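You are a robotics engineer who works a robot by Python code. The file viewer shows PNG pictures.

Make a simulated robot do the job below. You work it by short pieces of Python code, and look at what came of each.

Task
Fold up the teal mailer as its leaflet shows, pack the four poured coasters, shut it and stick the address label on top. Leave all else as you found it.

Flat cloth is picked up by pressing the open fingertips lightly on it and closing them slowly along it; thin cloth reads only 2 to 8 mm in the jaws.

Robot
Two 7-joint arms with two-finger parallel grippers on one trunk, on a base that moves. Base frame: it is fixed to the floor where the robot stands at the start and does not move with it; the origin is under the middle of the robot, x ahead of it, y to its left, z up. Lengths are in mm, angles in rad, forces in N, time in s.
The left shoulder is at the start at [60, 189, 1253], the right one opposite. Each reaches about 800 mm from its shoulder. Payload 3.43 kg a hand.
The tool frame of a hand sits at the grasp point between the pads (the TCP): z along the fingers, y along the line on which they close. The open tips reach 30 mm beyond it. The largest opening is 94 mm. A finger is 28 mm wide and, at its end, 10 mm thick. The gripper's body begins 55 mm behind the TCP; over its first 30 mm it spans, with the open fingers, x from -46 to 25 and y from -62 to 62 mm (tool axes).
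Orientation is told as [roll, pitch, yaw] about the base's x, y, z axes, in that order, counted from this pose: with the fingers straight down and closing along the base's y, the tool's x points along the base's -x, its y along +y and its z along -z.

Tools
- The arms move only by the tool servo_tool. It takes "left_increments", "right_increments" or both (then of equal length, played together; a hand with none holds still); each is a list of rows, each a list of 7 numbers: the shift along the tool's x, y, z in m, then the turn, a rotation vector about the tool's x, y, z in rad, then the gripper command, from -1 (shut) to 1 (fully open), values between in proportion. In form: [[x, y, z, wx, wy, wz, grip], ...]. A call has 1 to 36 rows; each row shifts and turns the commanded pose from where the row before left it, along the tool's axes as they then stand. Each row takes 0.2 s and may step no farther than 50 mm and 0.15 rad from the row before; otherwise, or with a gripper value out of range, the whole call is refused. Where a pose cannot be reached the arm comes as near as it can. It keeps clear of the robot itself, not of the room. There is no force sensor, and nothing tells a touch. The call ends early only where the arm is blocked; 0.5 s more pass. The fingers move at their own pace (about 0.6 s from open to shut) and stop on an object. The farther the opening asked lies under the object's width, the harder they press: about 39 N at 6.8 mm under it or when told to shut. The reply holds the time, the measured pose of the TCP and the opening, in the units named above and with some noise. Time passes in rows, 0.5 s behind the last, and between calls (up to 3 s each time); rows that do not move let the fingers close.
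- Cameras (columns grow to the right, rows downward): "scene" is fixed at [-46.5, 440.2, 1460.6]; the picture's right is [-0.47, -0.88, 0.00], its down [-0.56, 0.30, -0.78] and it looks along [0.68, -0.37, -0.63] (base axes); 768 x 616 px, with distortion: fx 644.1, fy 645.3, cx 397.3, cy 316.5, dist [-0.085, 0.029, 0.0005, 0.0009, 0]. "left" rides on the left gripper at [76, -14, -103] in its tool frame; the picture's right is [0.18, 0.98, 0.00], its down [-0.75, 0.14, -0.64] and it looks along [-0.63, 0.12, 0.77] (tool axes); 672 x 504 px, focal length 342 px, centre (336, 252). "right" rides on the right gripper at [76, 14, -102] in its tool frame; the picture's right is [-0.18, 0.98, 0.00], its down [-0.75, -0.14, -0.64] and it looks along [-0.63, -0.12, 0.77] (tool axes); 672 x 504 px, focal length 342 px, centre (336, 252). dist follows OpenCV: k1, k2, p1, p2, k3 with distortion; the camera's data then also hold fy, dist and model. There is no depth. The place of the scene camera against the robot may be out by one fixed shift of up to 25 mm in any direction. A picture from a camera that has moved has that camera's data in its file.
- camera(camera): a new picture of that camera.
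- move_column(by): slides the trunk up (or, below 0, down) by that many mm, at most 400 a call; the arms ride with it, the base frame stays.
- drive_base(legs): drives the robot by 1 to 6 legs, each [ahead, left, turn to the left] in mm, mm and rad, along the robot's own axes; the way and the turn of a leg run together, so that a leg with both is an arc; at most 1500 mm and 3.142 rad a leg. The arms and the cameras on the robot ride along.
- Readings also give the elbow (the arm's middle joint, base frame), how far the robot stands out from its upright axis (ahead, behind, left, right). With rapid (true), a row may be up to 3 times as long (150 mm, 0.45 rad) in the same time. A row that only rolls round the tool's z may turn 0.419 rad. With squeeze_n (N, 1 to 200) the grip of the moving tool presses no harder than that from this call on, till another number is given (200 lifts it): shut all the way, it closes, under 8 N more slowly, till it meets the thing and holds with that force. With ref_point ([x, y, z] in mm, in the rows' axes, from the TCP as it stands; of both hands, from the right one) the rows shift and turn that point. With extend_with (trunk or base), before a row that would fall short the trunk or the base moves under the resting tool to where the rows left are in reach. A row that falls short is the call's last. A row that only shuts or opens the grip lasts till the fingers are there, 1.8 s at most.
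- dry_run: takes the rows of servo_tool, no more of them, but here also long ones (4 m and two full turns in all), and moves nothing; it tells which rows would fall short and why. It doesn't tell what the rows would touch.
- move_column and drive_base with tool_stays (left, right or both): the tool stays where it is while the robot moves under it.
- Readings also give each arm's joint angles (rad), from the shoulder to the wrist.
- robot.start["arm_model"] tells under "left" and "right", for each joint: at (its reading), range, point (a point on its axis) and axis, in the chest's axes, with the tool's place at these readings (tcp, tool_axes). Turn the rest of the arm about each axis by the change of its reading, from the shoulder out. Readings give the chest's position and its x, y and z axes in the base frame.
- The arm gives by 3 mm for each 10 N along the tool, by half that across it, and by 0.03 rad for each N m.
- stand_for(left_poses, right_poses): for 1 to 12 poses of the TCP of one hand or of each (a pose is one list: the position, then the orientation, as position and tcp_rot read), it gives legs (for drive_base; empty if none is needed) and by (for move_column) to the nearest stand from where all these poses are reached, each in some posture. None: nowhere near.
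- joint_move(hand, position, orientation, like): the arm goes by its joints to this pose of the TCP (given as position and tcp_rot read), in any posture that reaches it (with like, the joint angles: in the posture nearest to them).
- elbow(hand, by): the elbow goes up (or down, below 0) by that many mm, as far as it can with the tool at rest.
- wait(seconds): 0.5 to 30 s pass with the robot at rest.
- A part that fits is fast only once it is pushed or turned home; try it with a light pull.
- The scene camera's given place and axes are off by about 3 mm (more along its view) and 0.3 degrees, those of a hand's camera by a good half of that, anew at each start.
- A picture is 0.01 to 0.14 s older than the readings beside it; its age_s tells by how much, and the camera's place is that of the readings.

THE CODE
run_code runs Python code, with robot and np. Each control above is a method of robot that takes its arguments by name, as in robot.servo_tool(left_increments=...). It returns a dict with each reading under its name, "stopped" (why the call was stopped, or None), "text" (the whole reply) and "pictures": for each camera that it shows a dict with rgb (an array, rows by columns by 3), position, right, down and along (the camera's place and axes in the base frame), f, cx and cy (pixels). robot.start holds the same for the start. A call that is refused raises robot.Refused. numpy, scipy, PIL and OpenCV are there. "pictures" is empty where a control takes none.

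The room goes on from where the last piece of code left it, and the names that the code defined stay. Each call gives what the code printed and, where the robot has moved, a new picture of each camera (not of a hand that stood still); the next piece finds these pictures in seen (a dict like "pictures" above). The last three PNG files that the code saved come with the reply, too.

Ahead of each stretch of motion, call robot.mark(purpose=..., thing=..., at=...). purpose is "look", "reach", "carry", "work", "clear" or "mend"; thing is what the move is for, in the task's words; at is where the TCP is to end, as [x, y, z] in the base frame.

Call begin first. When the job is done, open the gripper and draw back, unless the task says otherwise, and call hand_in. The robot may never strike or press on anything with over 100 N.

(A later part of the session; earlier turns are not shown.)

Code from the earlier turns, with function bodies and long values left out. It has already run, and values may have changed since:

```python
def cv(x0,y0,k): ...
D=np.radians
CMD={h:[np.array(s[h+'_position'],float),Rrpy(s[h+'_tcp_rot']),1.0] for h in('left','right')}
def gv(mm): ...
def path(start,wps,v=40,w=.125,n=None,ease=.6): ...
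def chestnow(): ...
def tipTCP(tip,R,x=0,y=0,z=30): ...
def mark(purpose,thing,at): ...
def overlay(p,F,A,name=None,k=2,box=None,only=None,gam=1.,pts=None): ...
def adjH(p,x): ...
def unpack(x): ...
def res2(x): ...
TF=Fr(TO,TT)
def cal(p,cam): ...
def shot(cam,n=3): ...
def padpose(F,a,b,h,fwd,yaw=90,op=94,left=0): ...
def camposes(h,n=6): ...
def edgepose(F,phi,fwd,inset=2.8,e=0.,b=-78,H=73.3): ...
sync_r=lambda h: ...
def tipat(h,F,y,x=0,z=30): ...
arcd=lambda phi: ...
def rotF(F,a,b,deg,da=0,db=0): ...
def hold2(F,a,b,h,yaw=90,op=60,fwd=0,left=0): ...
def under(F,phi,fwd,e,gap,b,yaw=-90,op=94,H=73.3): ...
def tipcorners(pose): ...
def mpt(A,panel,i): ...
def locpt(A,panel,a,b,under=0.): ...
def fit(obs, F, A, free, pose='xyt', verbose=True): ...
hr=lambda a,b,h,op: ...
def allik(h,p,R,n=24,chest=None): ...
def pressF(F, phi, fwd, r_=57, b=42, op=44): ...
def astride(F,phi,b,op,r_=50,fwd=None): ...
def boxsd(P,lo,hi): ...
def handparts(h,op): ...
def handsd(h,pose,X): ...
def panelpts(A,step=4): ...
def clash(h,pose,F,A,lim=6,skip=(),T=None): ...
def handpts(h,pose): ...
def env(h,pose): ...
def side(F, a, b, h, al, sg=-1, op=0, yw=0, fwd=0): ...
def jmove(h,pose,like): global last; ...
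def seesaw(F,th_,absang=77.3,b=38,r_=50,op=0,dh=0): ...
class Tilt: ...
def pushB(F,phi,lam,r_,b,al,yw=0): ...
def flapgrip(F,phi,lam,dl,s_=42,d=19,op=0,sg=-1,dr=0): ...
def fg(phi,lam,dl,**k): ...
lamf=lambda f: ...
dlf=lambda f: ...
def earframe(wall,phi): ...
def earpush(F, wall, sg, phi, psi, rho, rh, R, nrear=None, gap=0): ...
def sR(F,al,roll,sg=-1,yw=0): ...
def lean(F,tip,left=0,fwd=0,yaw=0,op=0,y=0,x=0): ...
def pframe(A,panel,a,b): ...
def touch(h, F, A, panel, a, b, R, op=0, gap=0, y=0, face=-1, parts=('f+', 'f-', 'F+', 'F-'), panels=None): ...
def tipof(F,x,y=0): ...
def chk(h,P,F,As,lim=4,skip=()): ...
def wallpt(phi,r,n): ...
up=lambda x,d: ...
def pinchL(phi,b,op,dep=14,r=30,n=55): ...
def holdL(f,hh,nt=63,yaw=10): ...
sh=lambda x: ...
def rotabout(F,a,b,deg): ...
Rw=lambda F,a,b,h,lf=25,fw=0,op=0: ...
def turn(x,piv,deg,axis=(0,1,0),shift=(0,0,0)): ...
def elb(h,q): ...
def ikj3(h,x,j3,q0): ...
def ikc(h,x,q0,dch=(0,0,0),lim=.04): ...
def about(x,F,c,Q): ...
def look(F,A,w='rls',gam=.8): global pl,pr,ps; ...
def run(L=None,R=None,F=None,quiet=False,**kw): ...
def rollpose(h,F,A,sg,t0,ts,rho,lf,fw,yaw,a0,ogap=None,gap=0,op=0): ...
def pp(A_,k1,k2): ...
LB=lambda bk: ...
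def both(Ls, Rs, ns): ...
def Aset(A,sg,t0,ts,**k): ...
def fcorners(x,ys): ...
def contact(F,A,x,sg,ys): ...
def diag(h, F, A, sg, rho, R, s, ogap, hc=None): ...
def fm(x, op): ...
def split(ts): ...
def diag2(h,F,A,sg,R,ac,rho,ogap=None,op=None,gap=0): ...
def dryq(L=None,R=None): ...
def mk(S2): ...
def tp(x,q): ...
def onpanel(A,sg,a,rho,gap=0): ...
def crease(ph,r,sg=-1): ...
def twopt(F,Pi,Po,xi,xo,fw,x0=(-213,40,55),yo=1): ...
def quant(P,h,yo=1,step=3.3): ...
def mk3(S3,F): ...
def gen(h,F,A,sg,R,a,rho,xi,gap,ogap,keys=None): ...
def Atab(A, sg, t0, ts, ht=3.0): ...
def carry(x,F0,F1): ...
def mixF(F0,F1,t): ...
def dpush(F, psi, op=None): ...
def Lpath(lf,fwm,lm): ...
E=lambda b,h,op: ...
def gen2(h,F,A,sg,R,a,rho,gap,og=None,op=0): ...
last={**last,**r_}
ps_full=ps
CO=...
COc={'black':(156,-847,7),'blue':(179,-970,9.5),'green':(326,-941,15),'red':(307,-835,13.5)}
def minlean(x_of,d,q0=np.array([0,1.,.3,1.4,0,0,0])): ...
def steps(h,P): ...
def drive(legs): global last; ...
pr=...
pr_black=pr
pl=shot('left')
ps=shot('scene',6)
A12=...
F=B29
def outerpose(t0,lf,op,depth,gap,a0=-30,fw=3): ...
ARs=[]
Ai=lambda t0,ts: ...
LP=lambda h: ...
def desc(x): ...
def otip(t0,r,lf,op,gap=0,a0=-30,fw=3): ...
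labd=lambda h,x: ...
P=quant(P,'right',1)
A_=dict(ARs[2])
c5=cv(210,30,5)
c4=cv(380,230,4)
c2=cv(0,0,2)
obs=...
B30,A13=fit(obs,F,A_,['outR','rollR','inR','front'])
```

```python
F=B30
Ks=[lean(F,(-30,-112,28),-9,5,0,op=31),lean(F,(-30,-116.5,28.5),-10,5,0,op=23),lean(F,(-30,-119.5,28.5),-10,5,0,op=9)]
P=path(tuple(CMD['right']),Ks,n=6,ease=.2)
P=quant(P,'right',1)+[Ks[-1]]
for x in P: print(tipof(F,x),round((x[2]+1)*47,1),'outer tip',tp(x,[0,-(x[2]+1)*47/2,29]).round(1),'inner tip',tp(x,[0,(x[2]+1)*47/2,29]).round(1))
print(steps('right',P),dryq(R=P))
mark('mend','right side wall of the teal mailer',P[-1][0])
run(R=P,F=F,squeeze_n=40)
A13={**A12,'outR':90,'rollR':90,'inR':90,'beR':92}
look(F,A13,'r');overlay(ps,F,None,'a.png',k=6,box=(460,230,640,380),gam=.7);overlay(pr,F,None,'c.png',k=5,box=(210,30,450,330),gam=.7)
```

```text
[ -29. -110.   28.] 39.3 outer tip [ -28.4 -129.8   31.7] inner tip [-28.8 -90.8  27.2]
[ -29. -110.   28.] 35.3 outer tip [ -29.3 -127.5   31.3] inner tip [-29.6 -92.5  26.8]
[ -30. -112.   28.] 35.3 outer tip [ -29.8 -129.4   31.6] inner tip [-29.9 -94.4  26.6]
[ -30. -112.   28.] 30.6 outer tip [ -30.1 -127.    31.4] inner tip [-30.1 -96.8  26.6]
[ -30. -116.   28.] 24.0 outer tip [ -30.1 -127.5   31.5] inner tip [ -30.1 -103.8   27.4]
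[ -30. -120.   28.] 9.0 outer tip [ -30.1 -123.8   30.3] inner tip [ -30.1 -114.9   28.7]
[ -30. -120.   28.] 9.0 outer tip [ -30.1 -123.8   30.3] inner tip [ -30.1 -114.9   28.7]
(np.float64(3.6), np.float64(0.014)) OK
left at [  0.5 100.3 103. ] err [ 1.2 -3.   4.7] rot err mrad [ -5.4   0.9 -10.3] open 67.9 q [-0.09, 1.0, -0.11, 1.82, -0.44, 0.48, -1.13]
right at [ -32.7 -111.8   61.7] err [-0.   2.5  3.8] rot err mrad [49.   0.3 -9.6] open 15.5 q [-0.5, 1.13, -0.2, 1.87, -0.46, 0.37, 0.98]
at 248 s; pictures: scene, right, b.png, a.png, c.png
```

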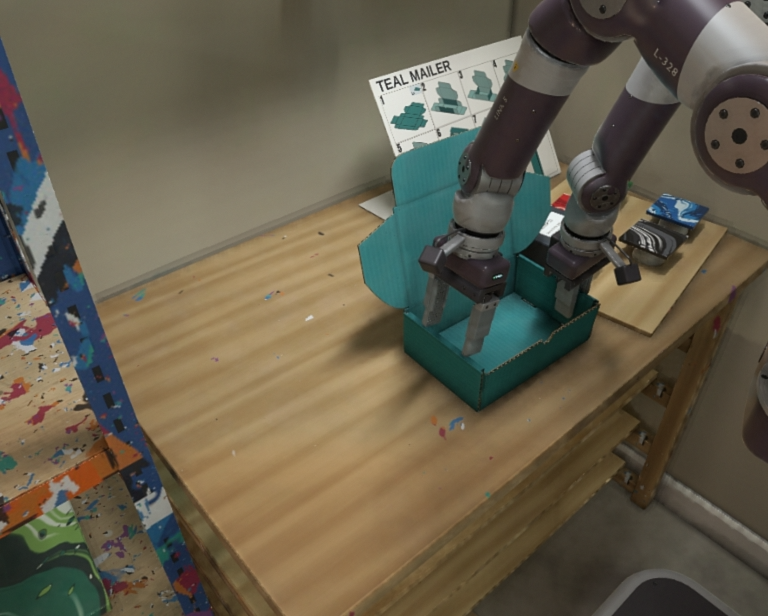

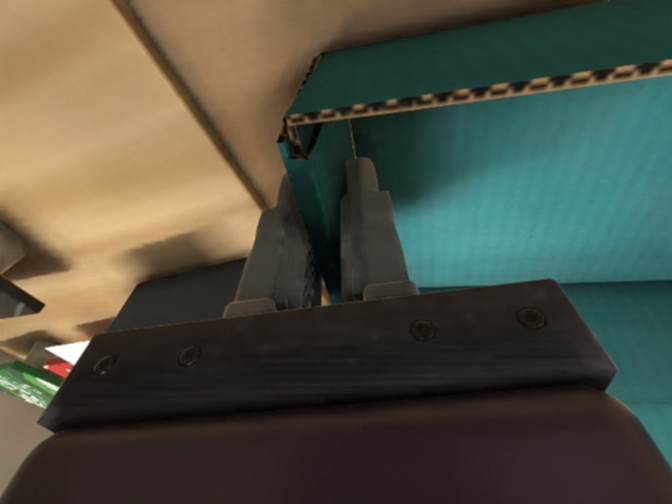

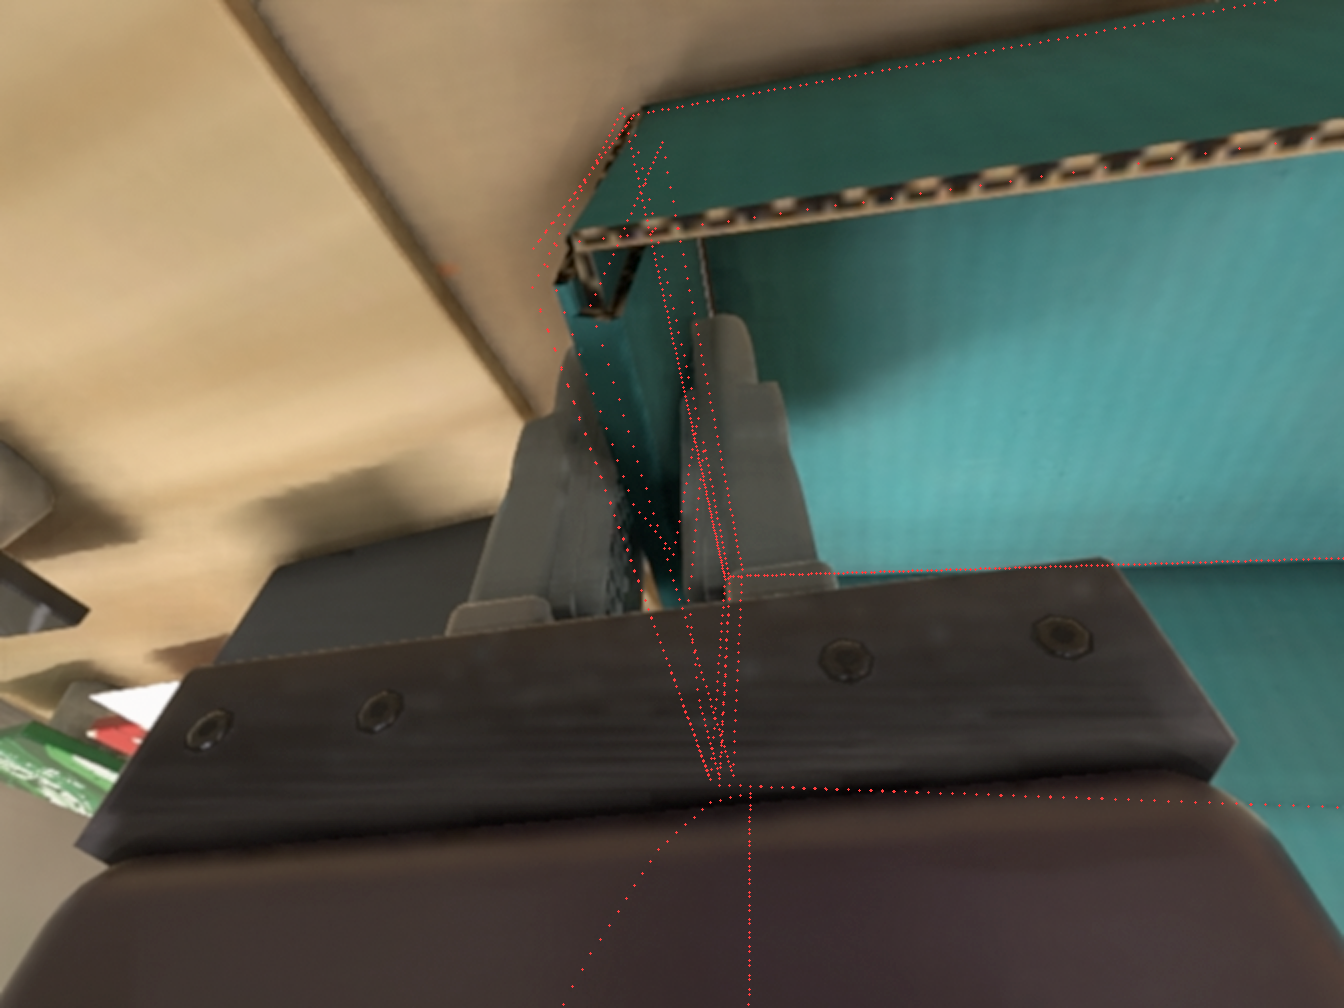

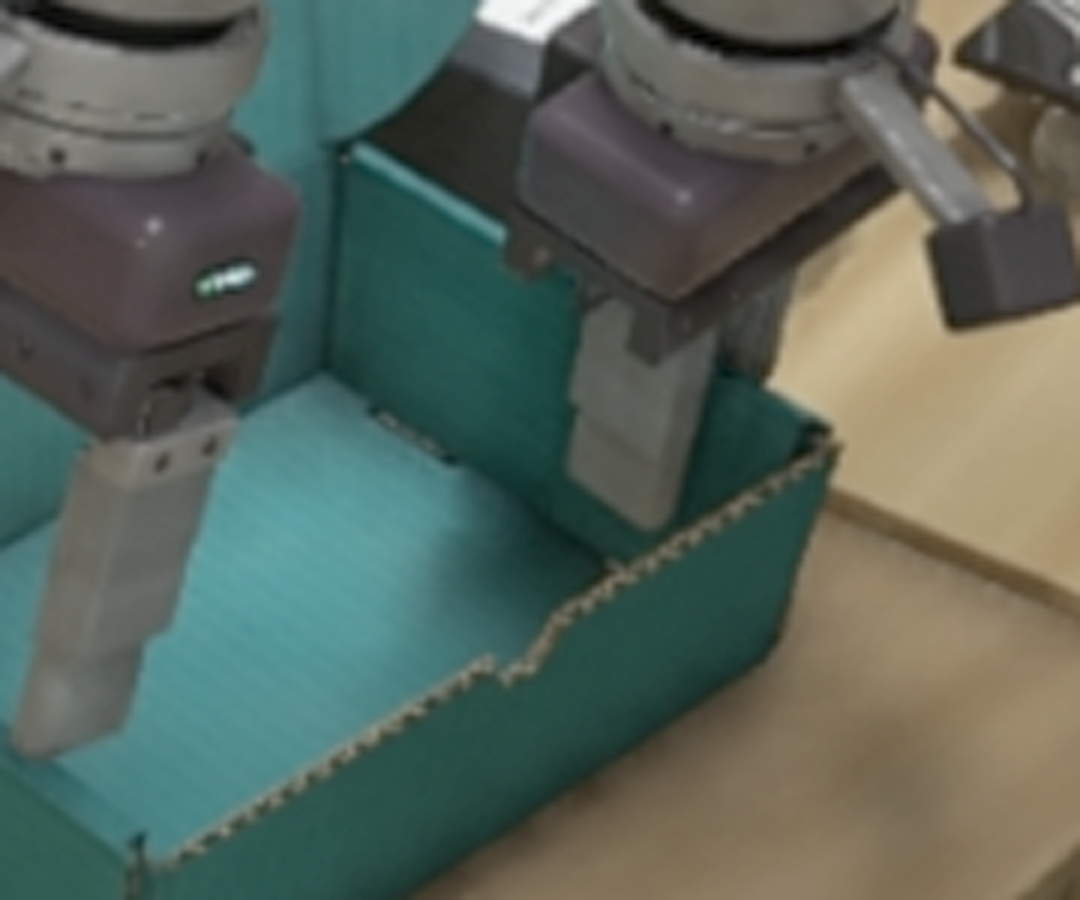

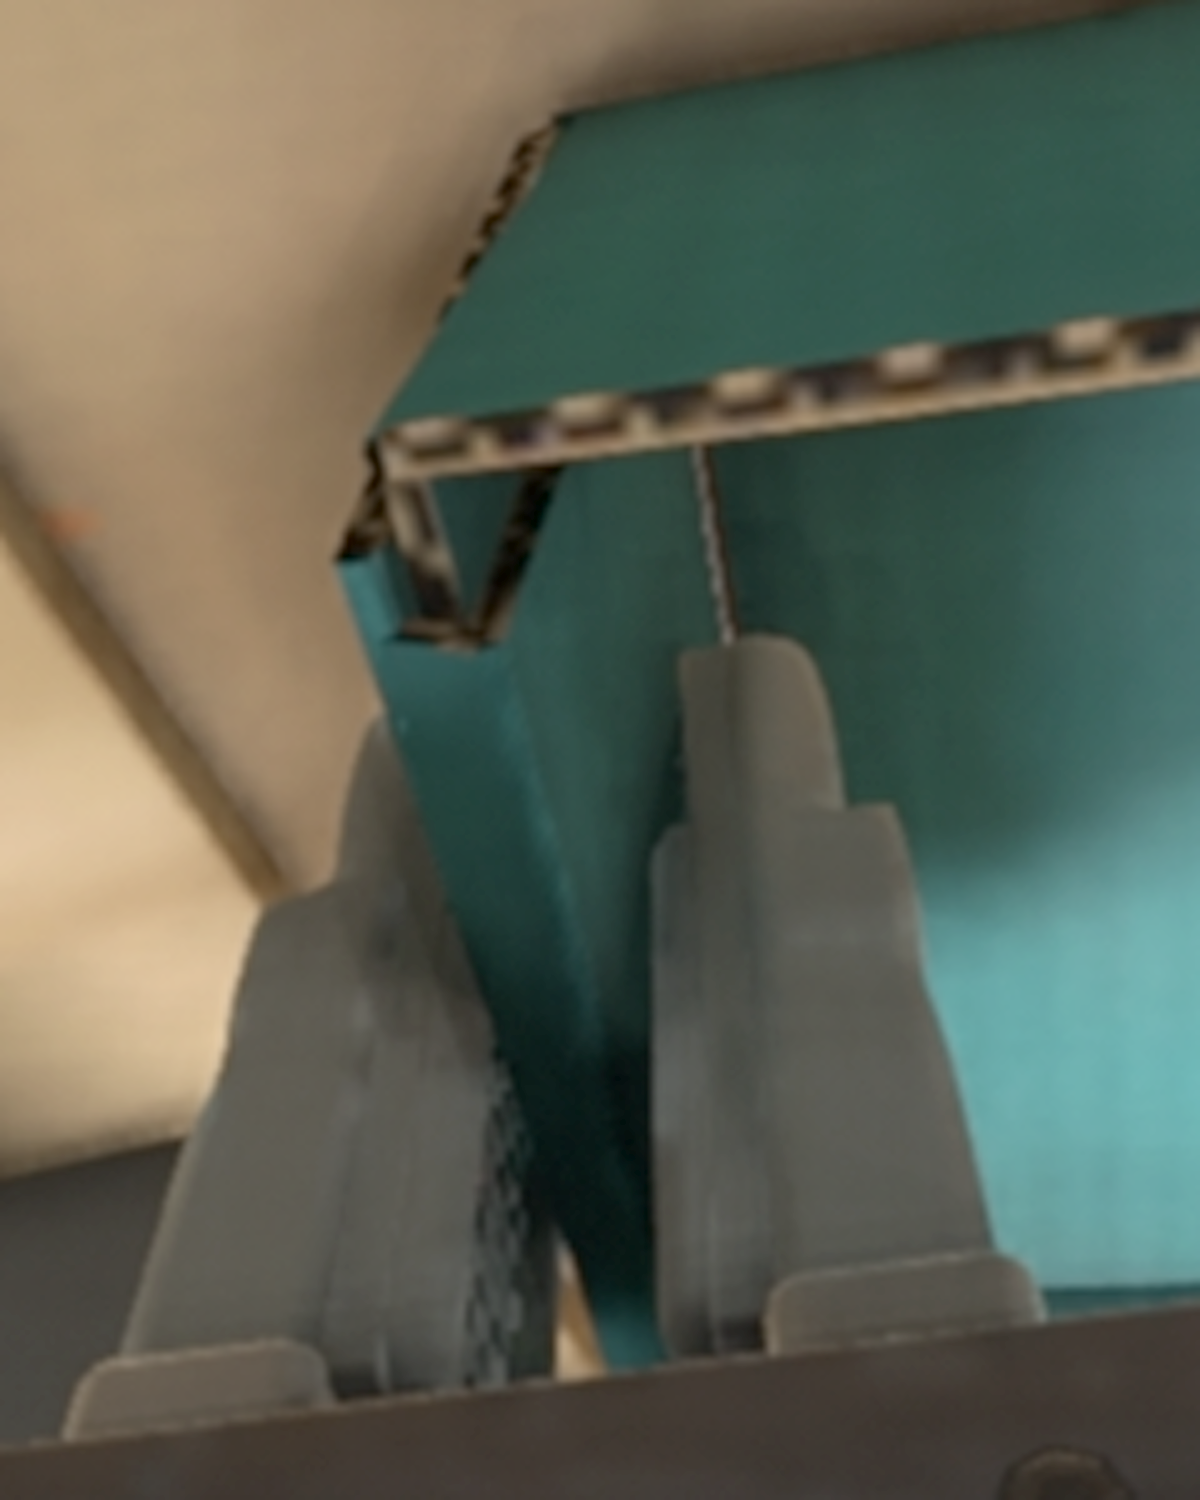

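```python
Kd=lean(F,(-30,-117.5,17),-8,5,0,op=6)
P=path(tuple(CMD['right']),[Kd],n=4,ease=.2);P=[(p,R,gv(6)) for p,R,g in P]+[Kd]
mark('work','tabs of the right side wall into their slots',P[-1][0])
pr0=pr;ps0=ps
run(R=P,F=F,squeeze_n=20)
look(F,A13,'');overlay(ps,F,None,'a.png',k=6,box=(460,230,640,380),gam=.7);overlay(pr,F,None,'c.png',k=5,box=(210,30,450,330),gam=.7);overlay(pl,F,A13,'b.png',k=2)
```

```text
left at [  0.6  99.9 103. ] err [ 1.2 -3.4  4.7] rot err mrad [ -2.4  -3.  -14.2] open 67.9 q [-0.09, 1.0, -0.11, 1.82, -0.44, 0.48, -1.13]
right at [ -32.7 -112.1   59.6] err [-0.1  1.2 13. ] rot err mrad [ 29.1  -1.4 -10.3] open 15.5 q [-0.49, 1.13, -0.2, 1.87, -0.44, 0.35, 0.96]
at 249 s; pictures: scene, a.png, c.png, b.png
```

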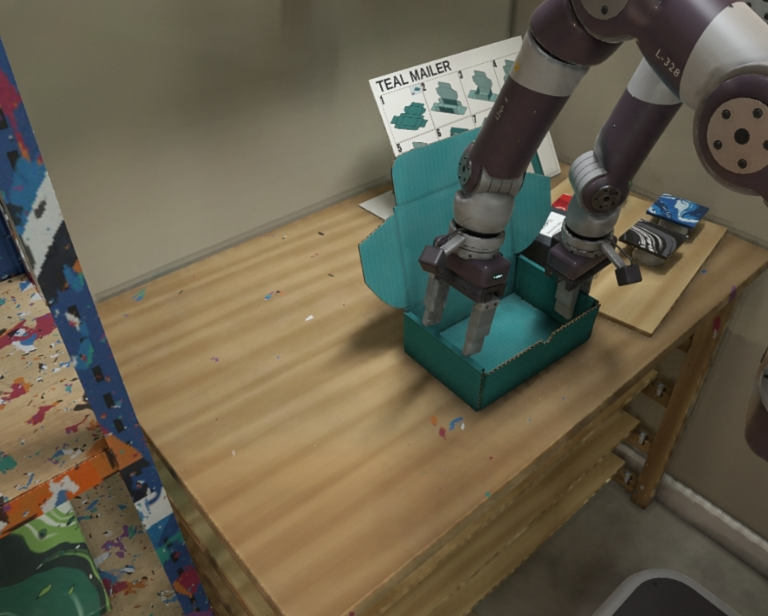

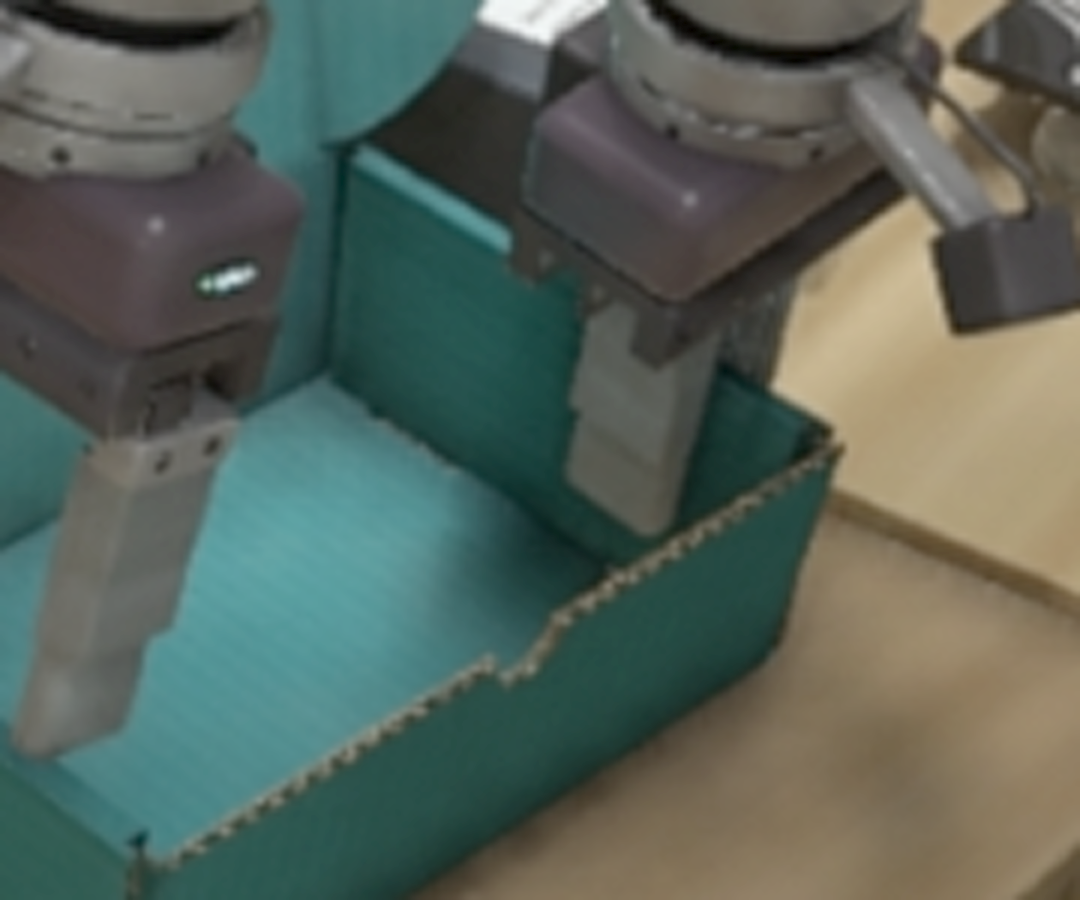

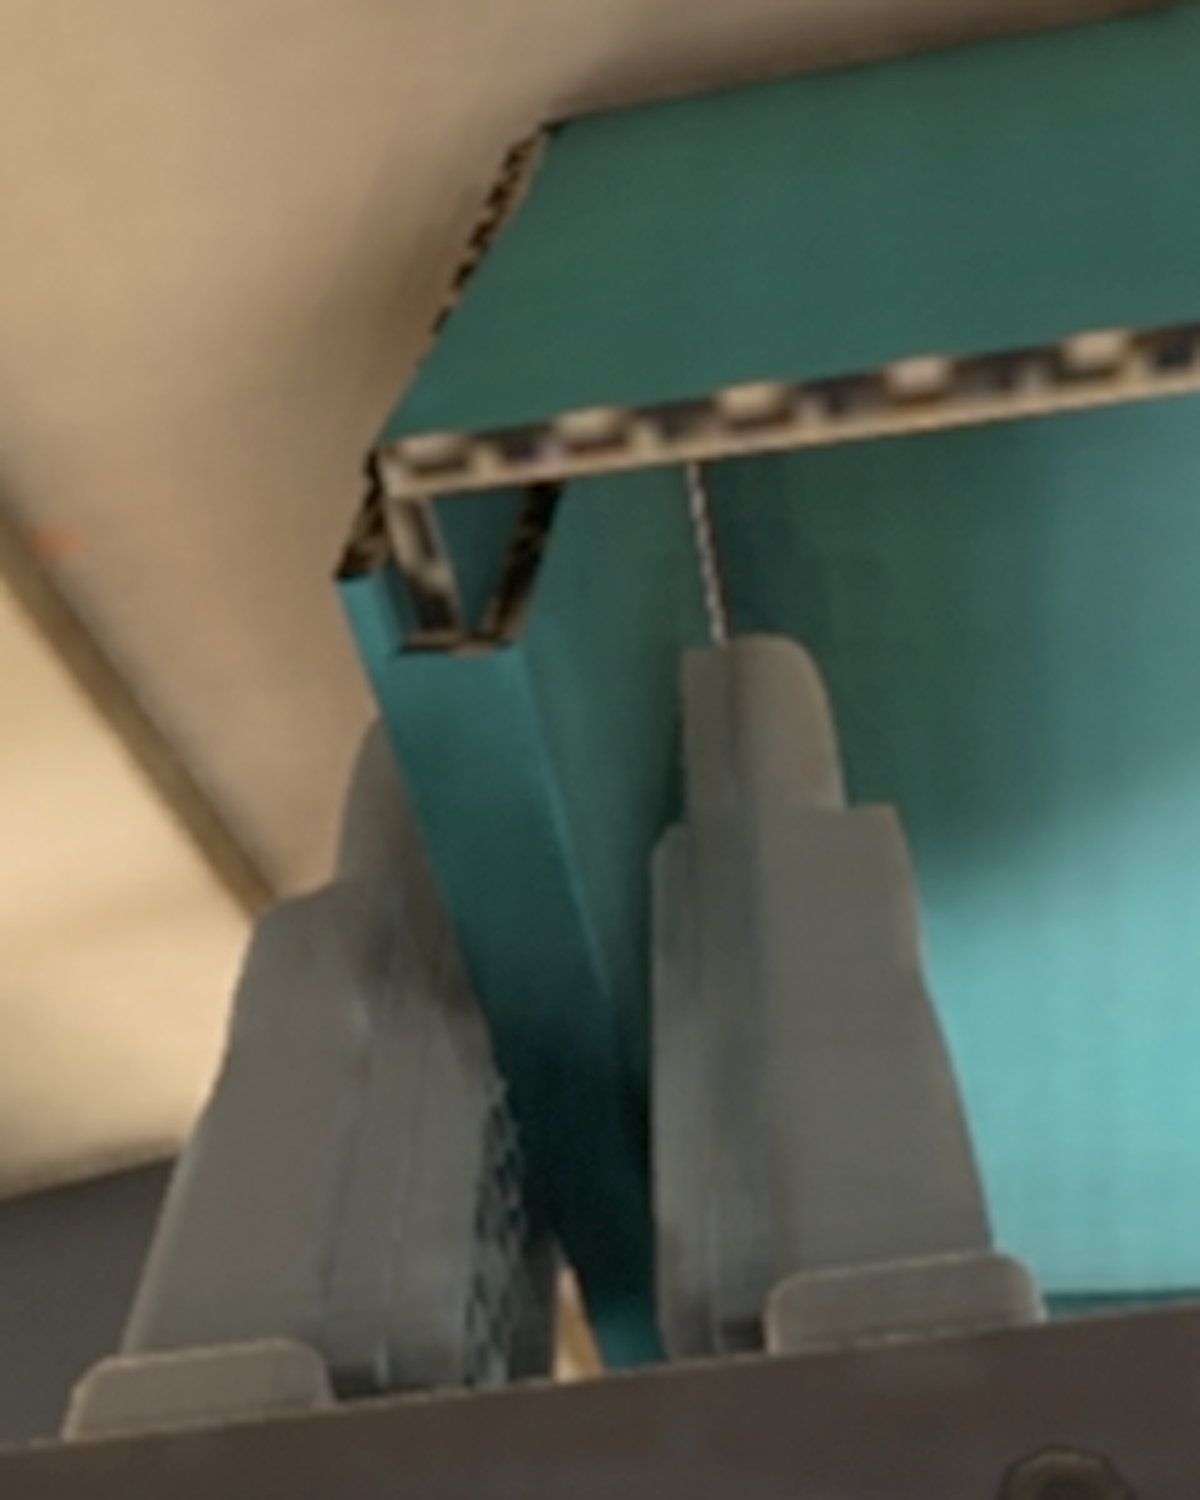

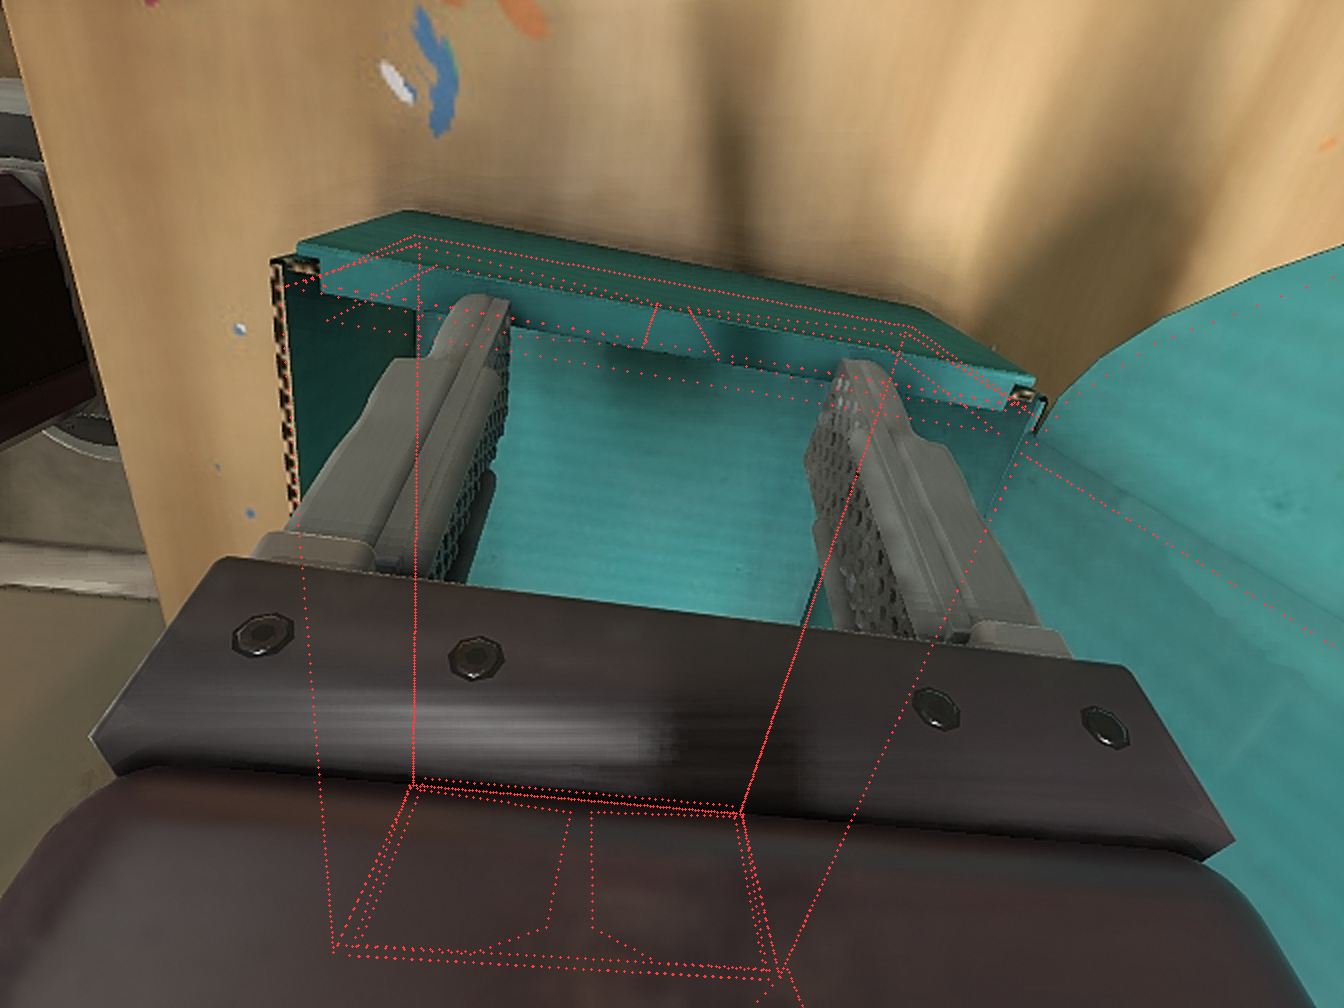

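```python
def Alid(A,phi,**k): return {**A,'lid':180-phi-A['back'],**k}
def panpose(F,A,panel,a,b,ez,ex,op,off=0):
    # tips at blank point (a,b); ez, ex: finger and camera directions in blank coordinates (da,db)
    o,ea,eb,n=pframe(A,panel,a,b);z=ez[0]*ea+ez[1]*eb;x=ex[0]*ea+ex[1]*eb;R=F.R@np.c_[x,np.cross(z,x),z]
    return (tipTCP(F.p(o+n*off),R),R,gv(op))
def flap(F,A,sg,op,r=100,d=46,t=12,back=0,off=0):
    c,s=np.cos(D(t)),np.sin(D(t))
    return panpose(F,A,'dustL' if sg>0 else 'dustR',149+r+back*c,sg*(107+d+back*s),(-c,-s*sg),(-s,c*sg),op,off)
def tuckp(F,A,op,dt=40,dep=16,k=0,back=0,off=0):
    c,s=np.cos(D(k)),np.sin(D(k))
    return panpose(F,A,'tuck',297+dt-back*s,104-dep+back*c,(s,-c),(-c,-s),op,off)
A14={**A13,'tuck':0}
seqs={}
for sg,h in((1,'left'),(-1,'right')):
    d0=A14['dustL' if sg>0 else 'dustR'];key='dustL' if sg>0 else 'dustR'
    As=[Alid(A14,104.4)]*2+[Alid(A14,ph,**{key:d0+(94-d0)*f}) for ph,f in((100,.25),(95,.5),(90,.75),(85,1),(70,1),(55,1),(42,1))]
    Ps=[flap(F,As[0],sg,30,back=40)]+[flap(F,A_,sg,6) for A_ in As[1:]]
    seqs[h]=(As,Ps)
    for dz in(0,100,200):
        q=np.array(last[h+'_joint angles']);print(h,'dz',dz)
        for x in Ps:
            q,e=ikc(h,x,q,(0,0,dz));print('  ',tipof(F,x),q.round(2),round(e,1),'wrist',TF.inv(x[0]-x[1][:,2]*255).round(0))
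```

```text
left dz 0
   [113. 161. 211.] [ 0.2  1.  -0.2  1.4  0.2  0.9 -1.8] 100.8 wrist [ 364. -262.  481.]
   [104. 153. 173.] [ 0.1  1.1 -0.2  1.4  0.2  0.9 -1.8] 83.9 wrist [ 355. -270.  443.]
   [ 79. 148. 177.] [ 0.2  1.  -0.2  1.4  0.2  0.9 -1.4] 32.7 wrist [ 286. -278.  456.]
   [ 56. 137. 178.] [ 0.1  0.9 -0.2  1.6  0.2  0.8 -1.1] 0.0 wrist [ 219. -300.  459.]
   [ 38. 122. 175.] [ 0.1  0.8 -0.1  1.9  0.2  0.5 -0.6] 0.0 wrist [ 164. -334.  454.]
   [ 27. 104. 171.] [ 0.   0.7 -0.1  2.   0.   0.2  0. ] 0.0 wrist [ 124. -373.  443.]
   [  4. 104. 153.] [ 0.   0.6  0.1  2.2 -0.1 -0.3  0.1] 0.0 wrist [  34. -370.  395.]
   [-13. 104. 131.] [ 0.   0.7  0.3  2.3 -0.  -0.9  0.1] 0.0 wrist [ -41. -367.  325.]
   [-23. 104. 108.] [ 0.   0.9  0.5  2.3 -0.1 -1.5  0. ] 0.0 wrist [ -90. -365.  251.]
left dz 100
   [113. 161. 211.] [ 0.2  1.2 -0.2  1.3  0.2  0.9 -1.8] 75.2 wrist [ 364. -262.  481.]
   [104. 153. 173.] [ 0.1  1.3 -0.2  1.2  0.2  0.9 -1.8] 62.4 wrist [ 355. -270.  443.]
   [ 79. 148. 177.] [ 0.2  1.3 -0.2  1.2  0.2  0.9 -1.4] 8.8 wrist [ 286. -278.  456.]
   [ 56. 137. 178.] [ 0.1  1.1 -0.1  1.6  0.3  0.6 -1.1] 0.0 wrist [ 219. -300.  459.]
   [ 38. 122. 175.] [ 0.1  1.  -0.1  1.8  0.4  0.3 -0.8] 0.0 wrist [ 164. -334.  454.]
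   [ 27. 104. 171.] [ 0.   1.  -0.1  2.   0.1  0.  -0.1] 0.0 wrist [ 124. -373.  443.]
   [  4. 104. 153.] [ 0.   1.   0.   2.2 -0.  -0.6  0.1] 0.0 wrist [  34. -370.  395.]
   [-13. 104. 131.] [ 0.   1.1  0.2  2.2 -0.  -1.2  0. ] 0.0 wrist [ -41. -367.  325.]
   [-23. 104. 108.] [ 0.   1.3  0.3  2.1 -0.1 -1.6  0. ] 0.0 wrist [ -90. -365.  251.]
left dz 200
   [113. 161. 211.] [ 0.2  1.5 -0.2  1.1  0.2  0.9 -1.8] 62.8 wrist [ 364. -262.  481.]
   [104. 153. 173.] [ 0.1  1.6 -0.2  1.   0.2  0.9 -1.8] 55.2 wrist [ 355. -270.  443.]
   [ 79. 148. 177.] [ 0.2  1.6 -0.2  1.   0.2  0.9 -1.4] 0.3 wrist [ 286. -278.  456.]
   [ 56. 137. 178.] [ 0.1  1.3 -0.1  1.4  0.3  0.5 -1.2] 0.0 wrist [ 219. -300.  459.]
   [ 38. 122. 175.] [ 0.1  1.2  0.   1.6  0.7  0.2 -1.1] 0.0 wrist [ 164. -334.  454.]
   [ 27. 104. 171.] [-0.   1.2  0.1  1.7 -0.  -0.1  0.1] 0.0 wrist [ 124. -373.  443.]
   [  4. 104. 153.] [ 0.   1.2  0.2  1.8 -0.  -0.7  0.1] 0.0 wrist [  34. -370.  395.]
   [-13. 104. 131.] [ 0.   1.3  0.4  1.8 -0.  -1.2  0. ] 0.0 wrist [ -41. -367.  325.]
   [-23. 104. 108.] [ 0.   1.6  0.4  1.6 -0.1 -1.5  0. ] 0.0 wrist [ -90. -365.  251.]
right dz 0
   [  75. -141.  220.] [-0.2  0.9 -0.2  1.5  0.2  0.9 -0.5] 31.5 wrist [ 269. -657.  502.]
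   [  72. -136.  181.] [-0.2  1.  -0.2  1.4  0.2  0.9 -0.5] 16.9 wrist [ 266. -652.  462.]
   [  59. -129.  181.] [-0.2  0.9 -0.2  1.5  0.1  0.8 -0.3] 0.0 wrist [ 226. -634.  464.]
   [  47. -121.  179.] [-0.3  0.9 -0.2  1.7  0.   0.7  0. ] 0.0 wrist [ 185. -614.  461.]
   [  36. -112.  175.] [-0.4  0.8 -0.1  1.8 -0.1  0.5  0.4] 0.0 wrist [ 149. -594.  454.]
   [  27. -104.  171.] [-0.4  0.8 -0.1  1.9 -0.4  0.4  0.9] 0.0 wrist [ 116. -573.  443.]
   [   4. -104.  153.] [-0.5  0.1  1.1  1.4 -1.3  0.3  1.8] 0.0 wrist [  26. -569.  395.]
   [ -13. -104.  131.] [-0.7 -0.1  1.6  1.1 -1.9  0.5  2.5] 0.0 wrist [ -49. -566.  325.]
   [ -23. -104.  108.] [-0.8  0.1  1.6  1.2 -2.2  0.9  2.9] 0.0 wrist [ -98. -564.  251.]
right dz 100
   [  75. -141.  220.] [-0.2  1.2 -0.2  1.3  0.2  0.9 -0.5] 1.5 wrist [ 269. -657.  502.]
   [  72. -136.  181.] [-0.2  1.2 -0.2  1.3  0.2  0.9 -0.5] 0.0 wrist [ 266. -652.  462.]
   [  59. -129.  181.] [-0.2  1.1 -0.1  1.5  0.1  0.7 -0.3] 0.0 wrist [ 226. -634.  464.]
   [  47. -121.  179.] [-0.3  1.1 -0.1  1.6  0.   0.5  0. ] 0.0 wrist [ 185. -614.  461.]
   [  36. -112.  175.] [-0.4  1.  -0.1  1.7 -0.2  0.3  0.5] 0.0 wrist [ 149. -594.  454.]
   [  27. -104.  171.] [-0.4  0.8  0.2  1.6 -0.7  0.2  1.2] 0.0 wrist [ 116. -573.  443.]
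   [   4. -104.  153.] [-0.5  0.2  1.5  0.9 -1.4  0.3  2. ] 0.0 wrist [  26. -569.  395.]
   [ -13. -104.  131.] [-0.7  0.3  1.6  0.9 -2.1  0.6  2.8] 0.0 wrist [ -49. -566.  325.]
   [ -23. -104.  108.] [-0.8  0.6  1.6  0.8 -2.2  0.9  3. ] 12.8 wrist [ -98. -564.  251.]
right dz 200
   [  75. -141.  220.] [-0.2  1.4 -0.3  1.3  0.2  0.8 -0.6] 0.0 wrist [ 269. -657.  502.]
   [  72. -136.  181.] [-0.2  1.5 -0.3  1.2  0.2  0.8 -0.6] 0.0 wrist [ 266. -652.  462.]
   [  59. -129.  181.] [-0.2  1.4 -0.2  1.4  0.2  0.5 -0.3] 0.0 wrist [ 226. -634.  464.]
   [  47. -121.  179.] [-0.3  1.4 -0.2  1.5  0.1  0.3 -0. ] 0.0 wrist [ 185. -614.  461.]
   [  36. -112.  175.] [-0.4  1.3 -0.1  1.6 -0.4  0.2  0.7] 0.0 wrist [ 149. -594.  454.]
   [  27. -104.  171.] [-0.4  0.9  0.6  1.2 -0.9  0.2  1.4] 0.0 wrist [ 116. -573.  443.]
   [   4. -104.  153.] [-0.5  0.6  1.6  0.4 -1.5  0.3  2.1] 0.0 wrist [  26. -569.  395.]
   [ -13. -104.  131.] [-0.7  0.8  1.6  0.4 -2.2  0.6  2.9] 0.0 wrist [ -49. -566.  325.]
   [ -23. -104.  108.] [-0.8  1.1  1.6  0.1 -2.2  0.9  3. ] 0.3 wrist [ -98. -564.  251.]
at 249 s; pictures: none, as the robot has not moved
```

```python
def tuckp(F,A,sg,op,dt=40,dep=16,k=0,back=0,off=0,flip=1):
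    c,s=np.cos(D(k)),np.sin(D(k))
    return panpose(F,A,'tuck',297+dt-back*s,sg*(104-dep+back*c),(s,-c*sg),(-c*flip,-s*sg*flip),op,off)
Ac={**A14,'dustL':90,'dustR':90}
As=[Alid(Ac,42,tuck=t_) for t_ in(0,0,25,50,75,97)]+[Alid(Ac,ph,tuck=97) for ph in(30,19)]
for h,sg,q00 in(('left',1,[0,1.0,.3,2.2,-.1,-1.5,0]),('right',-1,[-.4,1,-.1,1.7,-.4,.3,.9])):
  for k in(0,20):
    Ps=[tuckp(F,As[0],sg,30,k=k,back=35)]+[tuckp(F,A_,sg,6,k=k) for A_ in As[1:]]
    for dz in(100,):
        cp,cR=chestnow();ch=(cp+[0,0,dz],cR)
        print(h,'k',k,'dz',dz,allik(h,Ps[0][0],Ps[0][1],chest=ch))
        q=np.array(q00,float)
        for x,A_ in zip(Ps,As):
            q,e=ikc(h,x,q,(0,0,dz));print('  ',tipof(F,x),q.round(2).tolist(),round(e,1),'wrist',TF.inv(x[0]-x[1][:,2]*255).round(0),env(h,x),clash(h,x,F,A_,lim=3,skip=('tuck',)))
```

```text
left k 0 dz 100 [[0.59, 1.57, 0.06, 1.07, -2.16, -1.83, -0.47]]
   [-58. 123. 201.] [0.59, 1.61, -0.02, 1.12, -2.16, -1.82, -0.48] 0.0 wrist [134. -65. 201.] (104, 308, 128) []
   [-58.  88. 201.] [0.53, 1.55, 0.02, 1.23, -2.11, -1.76, -0.54] 0.0 wrist [ 133. -100.  201.] (104, 278, 155) []
   [-67.  88. 186.] [0.54, 1.58, 0.05, 1.19, -2.13, -1.75, -1.0] 0.0 wrist [ 124. -100.  186.] (121, 274, 160) []
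   [-68.  88. 169.] [0.54, 1.63, 0.06, 1.12, -2.13, -1.75, -1.43] 0.0 wrist [ 123. -100.  169.] (106, 269, 161) []
   [-62.  88. 152.] [0.53, 1.7, 0.06, 1.01, -2.11, -1.77, -1.83] 0.0 wrist [ 129. -100.  152.] (86, 263, 157) []
   [-51.  88. 141.] [0.52, 1.77, 0.04, 0.89, -2.09, -1.8, -2.15] 0.0 wrist [ 139. -101.  141.] (81, 259, 151) [('f-', 'dustL', 0)]
   [-62.  88. 112.] [0.53, 1.89, 0.03, 0.78, -2.1, -1.81, -2.35] 0.0 wrist [ 128. -100.  112.] (60, 258, 157) [('f-', 'dustL', 0)]
   [-67.  88.  84.] [0.54, 2.06, -0.04, 0.59, -2.08, -1.85, -2.48] 0.0 wrist [ 124. -100.   84.] (34, 257, 160) [('f+', 'front', 1), ('F+', 'front', 2), ('f+', 'feL', -1), ('f-', 'feL', -3), ('F+', 'feL', 2), ('F-', 'feL', 3), ('f+', 'outL', 0), ('f-', 'outL', 0), ('F+', 'outL', 0), ('F-', 'outL', 0), ('f+', 'rollL', -2), ('f-', 'rollL', -4), ('F+', 'rollL', 0), ('F-', 'rollL', 0), ('f+', 'inL', -2), ('f-', 'inL', -4), ('f-', 'dustL', 0)]
left k 20 dz 100 []
   [-49. 121. 193.] [0.5, 1.82, -0.22, 1.07, -2.18, -1.98, -0.47] 58.1 wrist [214. -88. 128.] (63, 298, 111) []
   [-58.  88. 201.] [0.45, 1.81, -0.22, 1.13, -2.16, -1.98, -0.5] 39.8 wrist [ 204. -120.  136.] (71, 274, 145) []
   [-67.  88. 186.] [0.44, 1.83, -0.22, 1.01, -2.25, -1.98, -0.89] 23.4 wrist [ 216. -121.  157.] (106, 270, 148) []
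   [-68.  88. 169.] [0.43, 1.88, -0.22, 0.84, -2.3, -1.98, -1.24] 0.7 wrist [ 218. -121.  182.] (112, 264, 150) []
   [-62.  88. 152.] [0.43, 1.79, -0.19, 0.97, -2.33, -1.79, -1.71] 0.0 wrist [ 210. -120.  206.] (107, 259, 146) []
   [-51.  88. 141.] [0.45, 1.7, -0.16, 1.09, -2.31, -1.63, -2.11] 0.0 wrist [ 195. -120.  221.] (112, 255, 145) [('f-', 'dustL', -1)]
   [-62.  88. 112.] [0.47, 1.7, -0.12, 1.14, -2.28, -1.52, -2.39] 0.0 wrist [ 166. -119.  202.] (89, 253, 154) [('f-', 'dustL', -1)]
   [-67.  88.  84.] [0.49, 1.74, -0.09, 1.14, -2.25, -1.45, -2.62] 0.0 wrist [ 144. -118.  180.] (65, 253, 162) [('f+', 'front', 1), ('f-', 'rollL', 1), ('f-', 'inL', 1), ('f-', 'dustL', -1)]
right k 0 dz 100 [[0.22, 1.1, 0.8, 1.07, -1.75, -1.6, -0.66]]
   [ -58. -123.  201.] [0.22, 1.4, 0.15, 1.55, -1.75, -1.57, -0.79] 0.0 wrist [ 102. -881.  201.] (104, 25, 632) []
   [-58. -88. 201.] [0.13, 1.39, 0.16, 1.57, -1.66, -1.57, -0.81] 0.0 wrist [ 104. -846.  201.] (104, 25, 599) []
   [-67. -88. 186.] [0.13, 1.42, 0.2, 1.53, -1.66, -1.57, -1.27] 0.0 wrist [  95. -845.  186.] (121, 43, 601) []
   [-68. -88. 169.] [0.13, 1.46, 0.23, 1.45, -1.66, -1.57, -1.7] 0.0 wrist [  94. -845.  169.] (106, 41, 602) []
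   [-62. -88. 152.] [0.13, 1.51, 0.24, 1.36, -1.66, -1.57, -2.1] 0.0 wrist [ 100. -846.  152.] (86, 32, 600) []
   [-51. -88. 141.] [0.13, 1.55, 0.24, 1.26, -1.66, -1.57, -2.44] 0.0 wrist [ 110. -846.  141.] (81, 12, 598) [('f+', 'dustR', 0)]
   [-62. -88. 112.] [0.13, 1.64, 0.25, 1.17, -1.66, -1.57, -2.66] 0.0 wrist [ 100. -846.  112.] (60, 4, 600) [('f+', 'dustR', 0)]
   [-67. -88.  84.] [0.13, 1.74, 0.24, 1.06, -1.66, -1.57, -2.83] 0.0 wrist [  95. -845.   84.] (34, 0, 601) [('f-', 'front', 1), ('F-', 'front', 2), ('f+', 'feR', -3), ('f-', 'feR', -1), ('F+', 'feR', 3), ('F-', 'feR', 2), ('f+', 'outR', 0), ('f-', 'outR', 0), ('F+', 'outR', 0), ('F-', 'outR', 0), ('f+', 'rollR', -4), ('f-', 'rollR', -2), ('F+', 'rollR', 0), ('F-', 'rollR', 0), ('f+', 'inR', -4), ('f-', 'inR', -2), ('f+', 'dustR', 0)]
right k 20 dz 100 [[0.16, 1.71, 0.1, 1.0, -1.86, -1.91, -0.53]]
   [ -49. -121.  193.] [0.16, 1.76, -0.03, 1.08, -1.86, -1.91, -0.54] 0.0 wrist [ 184. -865.  128.] (63, -5, 623) []
   [-58. -88. 201.] [0.08, 1.7, 0.0, 1.17, -1.8, -1.87, -0.59] 0.0 wrist [ 177. -831.  136.] (71, -3, 594) []
   [-67. -88. 186.] [0.08, 1.65, 0.02, 1.18, -1.9, -1.77, -1.0] 0.0 wrist [ 189. -832.  157.] (106, 26, 597) []
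   [-68. -88. 169.] [0.08, 1.58, 0.06, 1.22, -1.96, -1.63, -1.43] 0.0 wrist [ 191. -832.  182.] (112, 38, 597) []
   [-62. -88. 152.] [0.08, 1.49, 0.11, 1.28, -1.95, -1.47, -1.86] 0.0 wrist [ 182. -832.  206.] (107, 32, 595) []
   [-51. -88. 141.] [0.08, 1.41, 0.16, 1.34, -1.88, -1.34, -2.27] 0.0 wrist [ 167. -831.  221.] (112, 37, 593) [('f+', 'dustR', -1)]
   [-62. -88. 112.] [0.08, 1.43, 0.22, 1.36, -1.8, -1.27, -2.57] 0.0 wrist [ 138. -830.  202.] (89, 19, 595) [('f+', 'dustR', -1)]
   [-67. -88.  84.] [0.09, 1.47, 0.27, 1.33, -1.72, -1.24, -2.83] 0.0 wrist [ 116. -829.  180.] (65, 3, 597) [('f-', 'front', 1), ('f+', 'rollR', 1), ('f+', 'inR', 1), ('f+', 'dustR', -1)]
at 249 s; pictures: none, as the robot has not moved
```

```python
overlay(pr_black,F,None,'a.png',k=4.5,box=(190,20,460,260),gam=.7)
overlay(pr_black,F,None,'b.png',k=5,box=(0,90,220,300),gam=.7)
overlay(ps_full,F,None,'c.png',k=8,box=(560,160,720,280),gam=.8)
print(COc);print(CO)
print(TF.inv(np.array(pr_black['position'])))
```

```text
{'black': (156, -847, 7), 'blue': (179, -970, 9.5), 'green': (326, -941, 15), 'red': (307, -835, 13.5)}
{'black': ({'position': array([ -45.5,  430.5, 1443.3]), 'right': array([-0.5, -0.9, -0. ]), 'down': array([-0.6,  0.3, -0.8]), 'along': array([ 0.7, -0.4, -0.6]), 'f': 644.1, 'cx': 397.3, 'cy': 316.5, 'fy': 645.3, 'dist': array([-0.1,  0. ,  0. ,  0. ,  0. ]), 'model': 'radial', 'age_s': 0.018, 'rgb': array([[[93, 91, 76],
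        [93, 91, 75],
        [92, 91, 73],
        ...,
        [80, 80, 76],
        [53, 52, 50],
        [43, 42, 41]],

       [[93, 91, 75],
        [93, 91, 74],
        [92, 90, 73],
        ...,
        [78, 78, 74],
        [53, 53, 50],
        [43, 43, 41]],

       [[93, 91, 74],
        [93, 90, 74],
        [92, 90, 74],
        ...,
        [77, 77, 73],
        [53, 53, 50],
        [43, 43, 41]],

       ...,

       [[91, 78, 69],
        [90, 77, 68],
        [89, 75, 66],
        ...,
        [57, 47, 49],
        [57, 46, 48],
        [57, 47, 49]],

       [[88, 75, 66],
        [88, 74, 66],
        [85, 72, 64],
        ...,
        [56, 46, 48],
        [57, 47, 48],
        [57, 47, 49]],

       [[86, 73, 65],
        [86, 71, 64],
        [83, 69, 62],
        ...,
        [56, 46, 48],
        [57, 47, 49],
        [56, 46, 49]]], shape=(616, 768, 3), dtype=uint8)}, [(618.25, 238.05), (640.85, 218.25), (688.35, 235.75), (666.35, 257.25)]), 'blue': ({'position': array([ -45.5,  430.5, 1443.3]), 'right': array([-0.5, -0.9, -0. ]), 'down': array([-0.6,  0.3, -0.8]), 'along': array([ 0.7, -0.4, -0.6]), 'f': 644.1, 'cx': 397.3, 'cy': 316.5, 'fy': 645.3, 'dist': array([-0.1,  0. ,  0. ,  0. ,  0. ]), 'model': 'radial', 'age_s': 0.018, 'rgb': array([[[93, 91, 76],
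        [93, 91, 75],
        [92, 91, 73],
        ...,
        [80, 80, 76],
        [53, 52, 50],
        [43, 42, 41]],

       [[93, 91, 75],
        [93, 91, 74],
        [92, 90, 73],
        ...,
        [78, 78, 74],
        [53, 53, 50],
        [43, 43, 41]],

       [[93, 91, 74],
        [93, 90, 74],
        [92, 90, 74],
        ...,
        [77, 77, 73],
        [53, 53, 50],
        [43, 43, 41]],

       ...,

       [[91, 78, 69],
        [90, 77, 68],
        [89, 75, 66],
        ...,
        [57, 47, 49],
        [57, 46, 48],
        [57, 47, 49]],

       [[88, 75, 66],
        [88, 74, 66],
        [85, 72, 64],
        ...,
        [56, 46, 48],
        [57, 47, 48],
        [57, 47, 49]],

       [[86, 73, 65],
        [86, 71, 64],
        [83, 69, 62],
        ...,
        [56, 46, 48],
        [57, 47, 49],
        [56, 46, 49]]], shape=(616, 768, 3), dtype=uint8)}, [(645.75, 210.55), (663.55, 192.35), (708.85, 207.55), (692.55, 227.05)]), 'green': ({'position': array([ -45.5,  430.5, 1443.3]), 'right': array([-0.5, -0.9, -0. ]), 'down': array([-0.6,  0.3, -0.8]), 'along': array([ 0.7, -0.4, -0.6]), 'f': 644.1, 'cx': 397.3, 'cy': 316.5, 'fy': 645.3, 'dist': array([-0.1,  0. ,  0. ,  0. ,  0. ]), 'model': 'radial', 'age_s': 0.027, 'rgb': array([[[67, 64, 52],
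        [67, 63, 51],
        [68, 64, 52],
        ...,
        [33, 32, 29],
        [33, 33, 30],
        [33, 33, 30]],

       [[67, 64, 52],
        [68, 64, 52],
        [68, 64, 52],
        ...,
        [32, 32, 29],
        [33, 32, 29],
        [33, 33, 30]],

       [[67, 64, 52],
        [67, 63, 51],
        [68, 64, 52],
        ...,
        [33, 33, 30],
        [33, 33, 30],
        [32, 32, 29]],

       ...,

       [[57, 79, 65],
        [59, 82, 67],
        [59, 82, 68],
        ...,
        [51, 41, 39],
        [51, 41, 40],
        [51, 42, 40]],

       [[65, 87, 72],
        [62, 85, 70],
        [57, 80, 66],
        ...,
        [51, 41, 39],
        [51, 41, 39],
        [51, 42, 40]],

       [[49, 70, 56],
        [44, 67, 53],
        [41, 64, 50],
        ...,
        [50, 41, 39],
        [51, 41, 39],
        [51, 41, 39]]], shape=(616, 768, 3), dtype=uint8)}, [(574.25, 188.25), (590.4166666666666, 170.41666666666666), (632.5833333333334, 181.58333333333334), (617.5833333333334, 201.58333333333334)]), 'red': ({'position': array([ -45.5,  430.5, 1443.3]), 'right': array([-0.5, -0.9, -0. ]), 'down': array([-0.6,  0.3, -0.8]), 'along': array([ 0.7, -0.4, -0.6]), 'f': 644.1, 'cx': 397.3, 'cy': 316.5, 'fy': 645.3, 'dist': array([-0.1,  0. ,  0. ,  0. ,  0. ]), 'model': 'radial', 'age_s': 0.027, 'rgb': array([[[67, 64, 52],
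        [67, 63, 51],
        [68, 64, 52],
        ...,
        [33, 32, 29],
        [33, 33, 30],
        [33, 33, 30]],

       [[67, 64, 52],
        [68, 64, 52],
        [68, 64, 52],
        ...,
        [32, 32, 29],
        [33, 32, 29],
        [33, 33, 30]],

       [[67, 64, 52],
        [67, 63, 51],
        [68, 64, 52],
        ...,
        [33, 33, 30],
        [33, 33, 30],
        [32, 32, 29]],

       ...,

       [[57, 79, 65],
        [59, 82, 67],
        [59, 82, 68],
        ...,
        [51, 41, 39],
        [51, 41, 40],
        [51, 42, 40]],

       [[65, 87, 72],
        [62, 85, 70],
        [57, 80, 66],
        ...,
        [51, 41, 39],
        [51, 41, 39],
        [51, 42, 40]],

       [[49, 70, 56],
        [44, 67, 53],
        [41, 64, 50],
        ...,
        [50, 41, 39],
        [51, 41, 39],
        [51, 41, 39]]], shape=(616, 768, 3), dtype=uint8)}, [(563.75, 192.58333333333334), (608.25, 206.75), (595.9166666666666, 220.41666666666669)])}
[  78.7 -842.   214.2]
at 249 s; pictures: a.png, b.png, c.png
```

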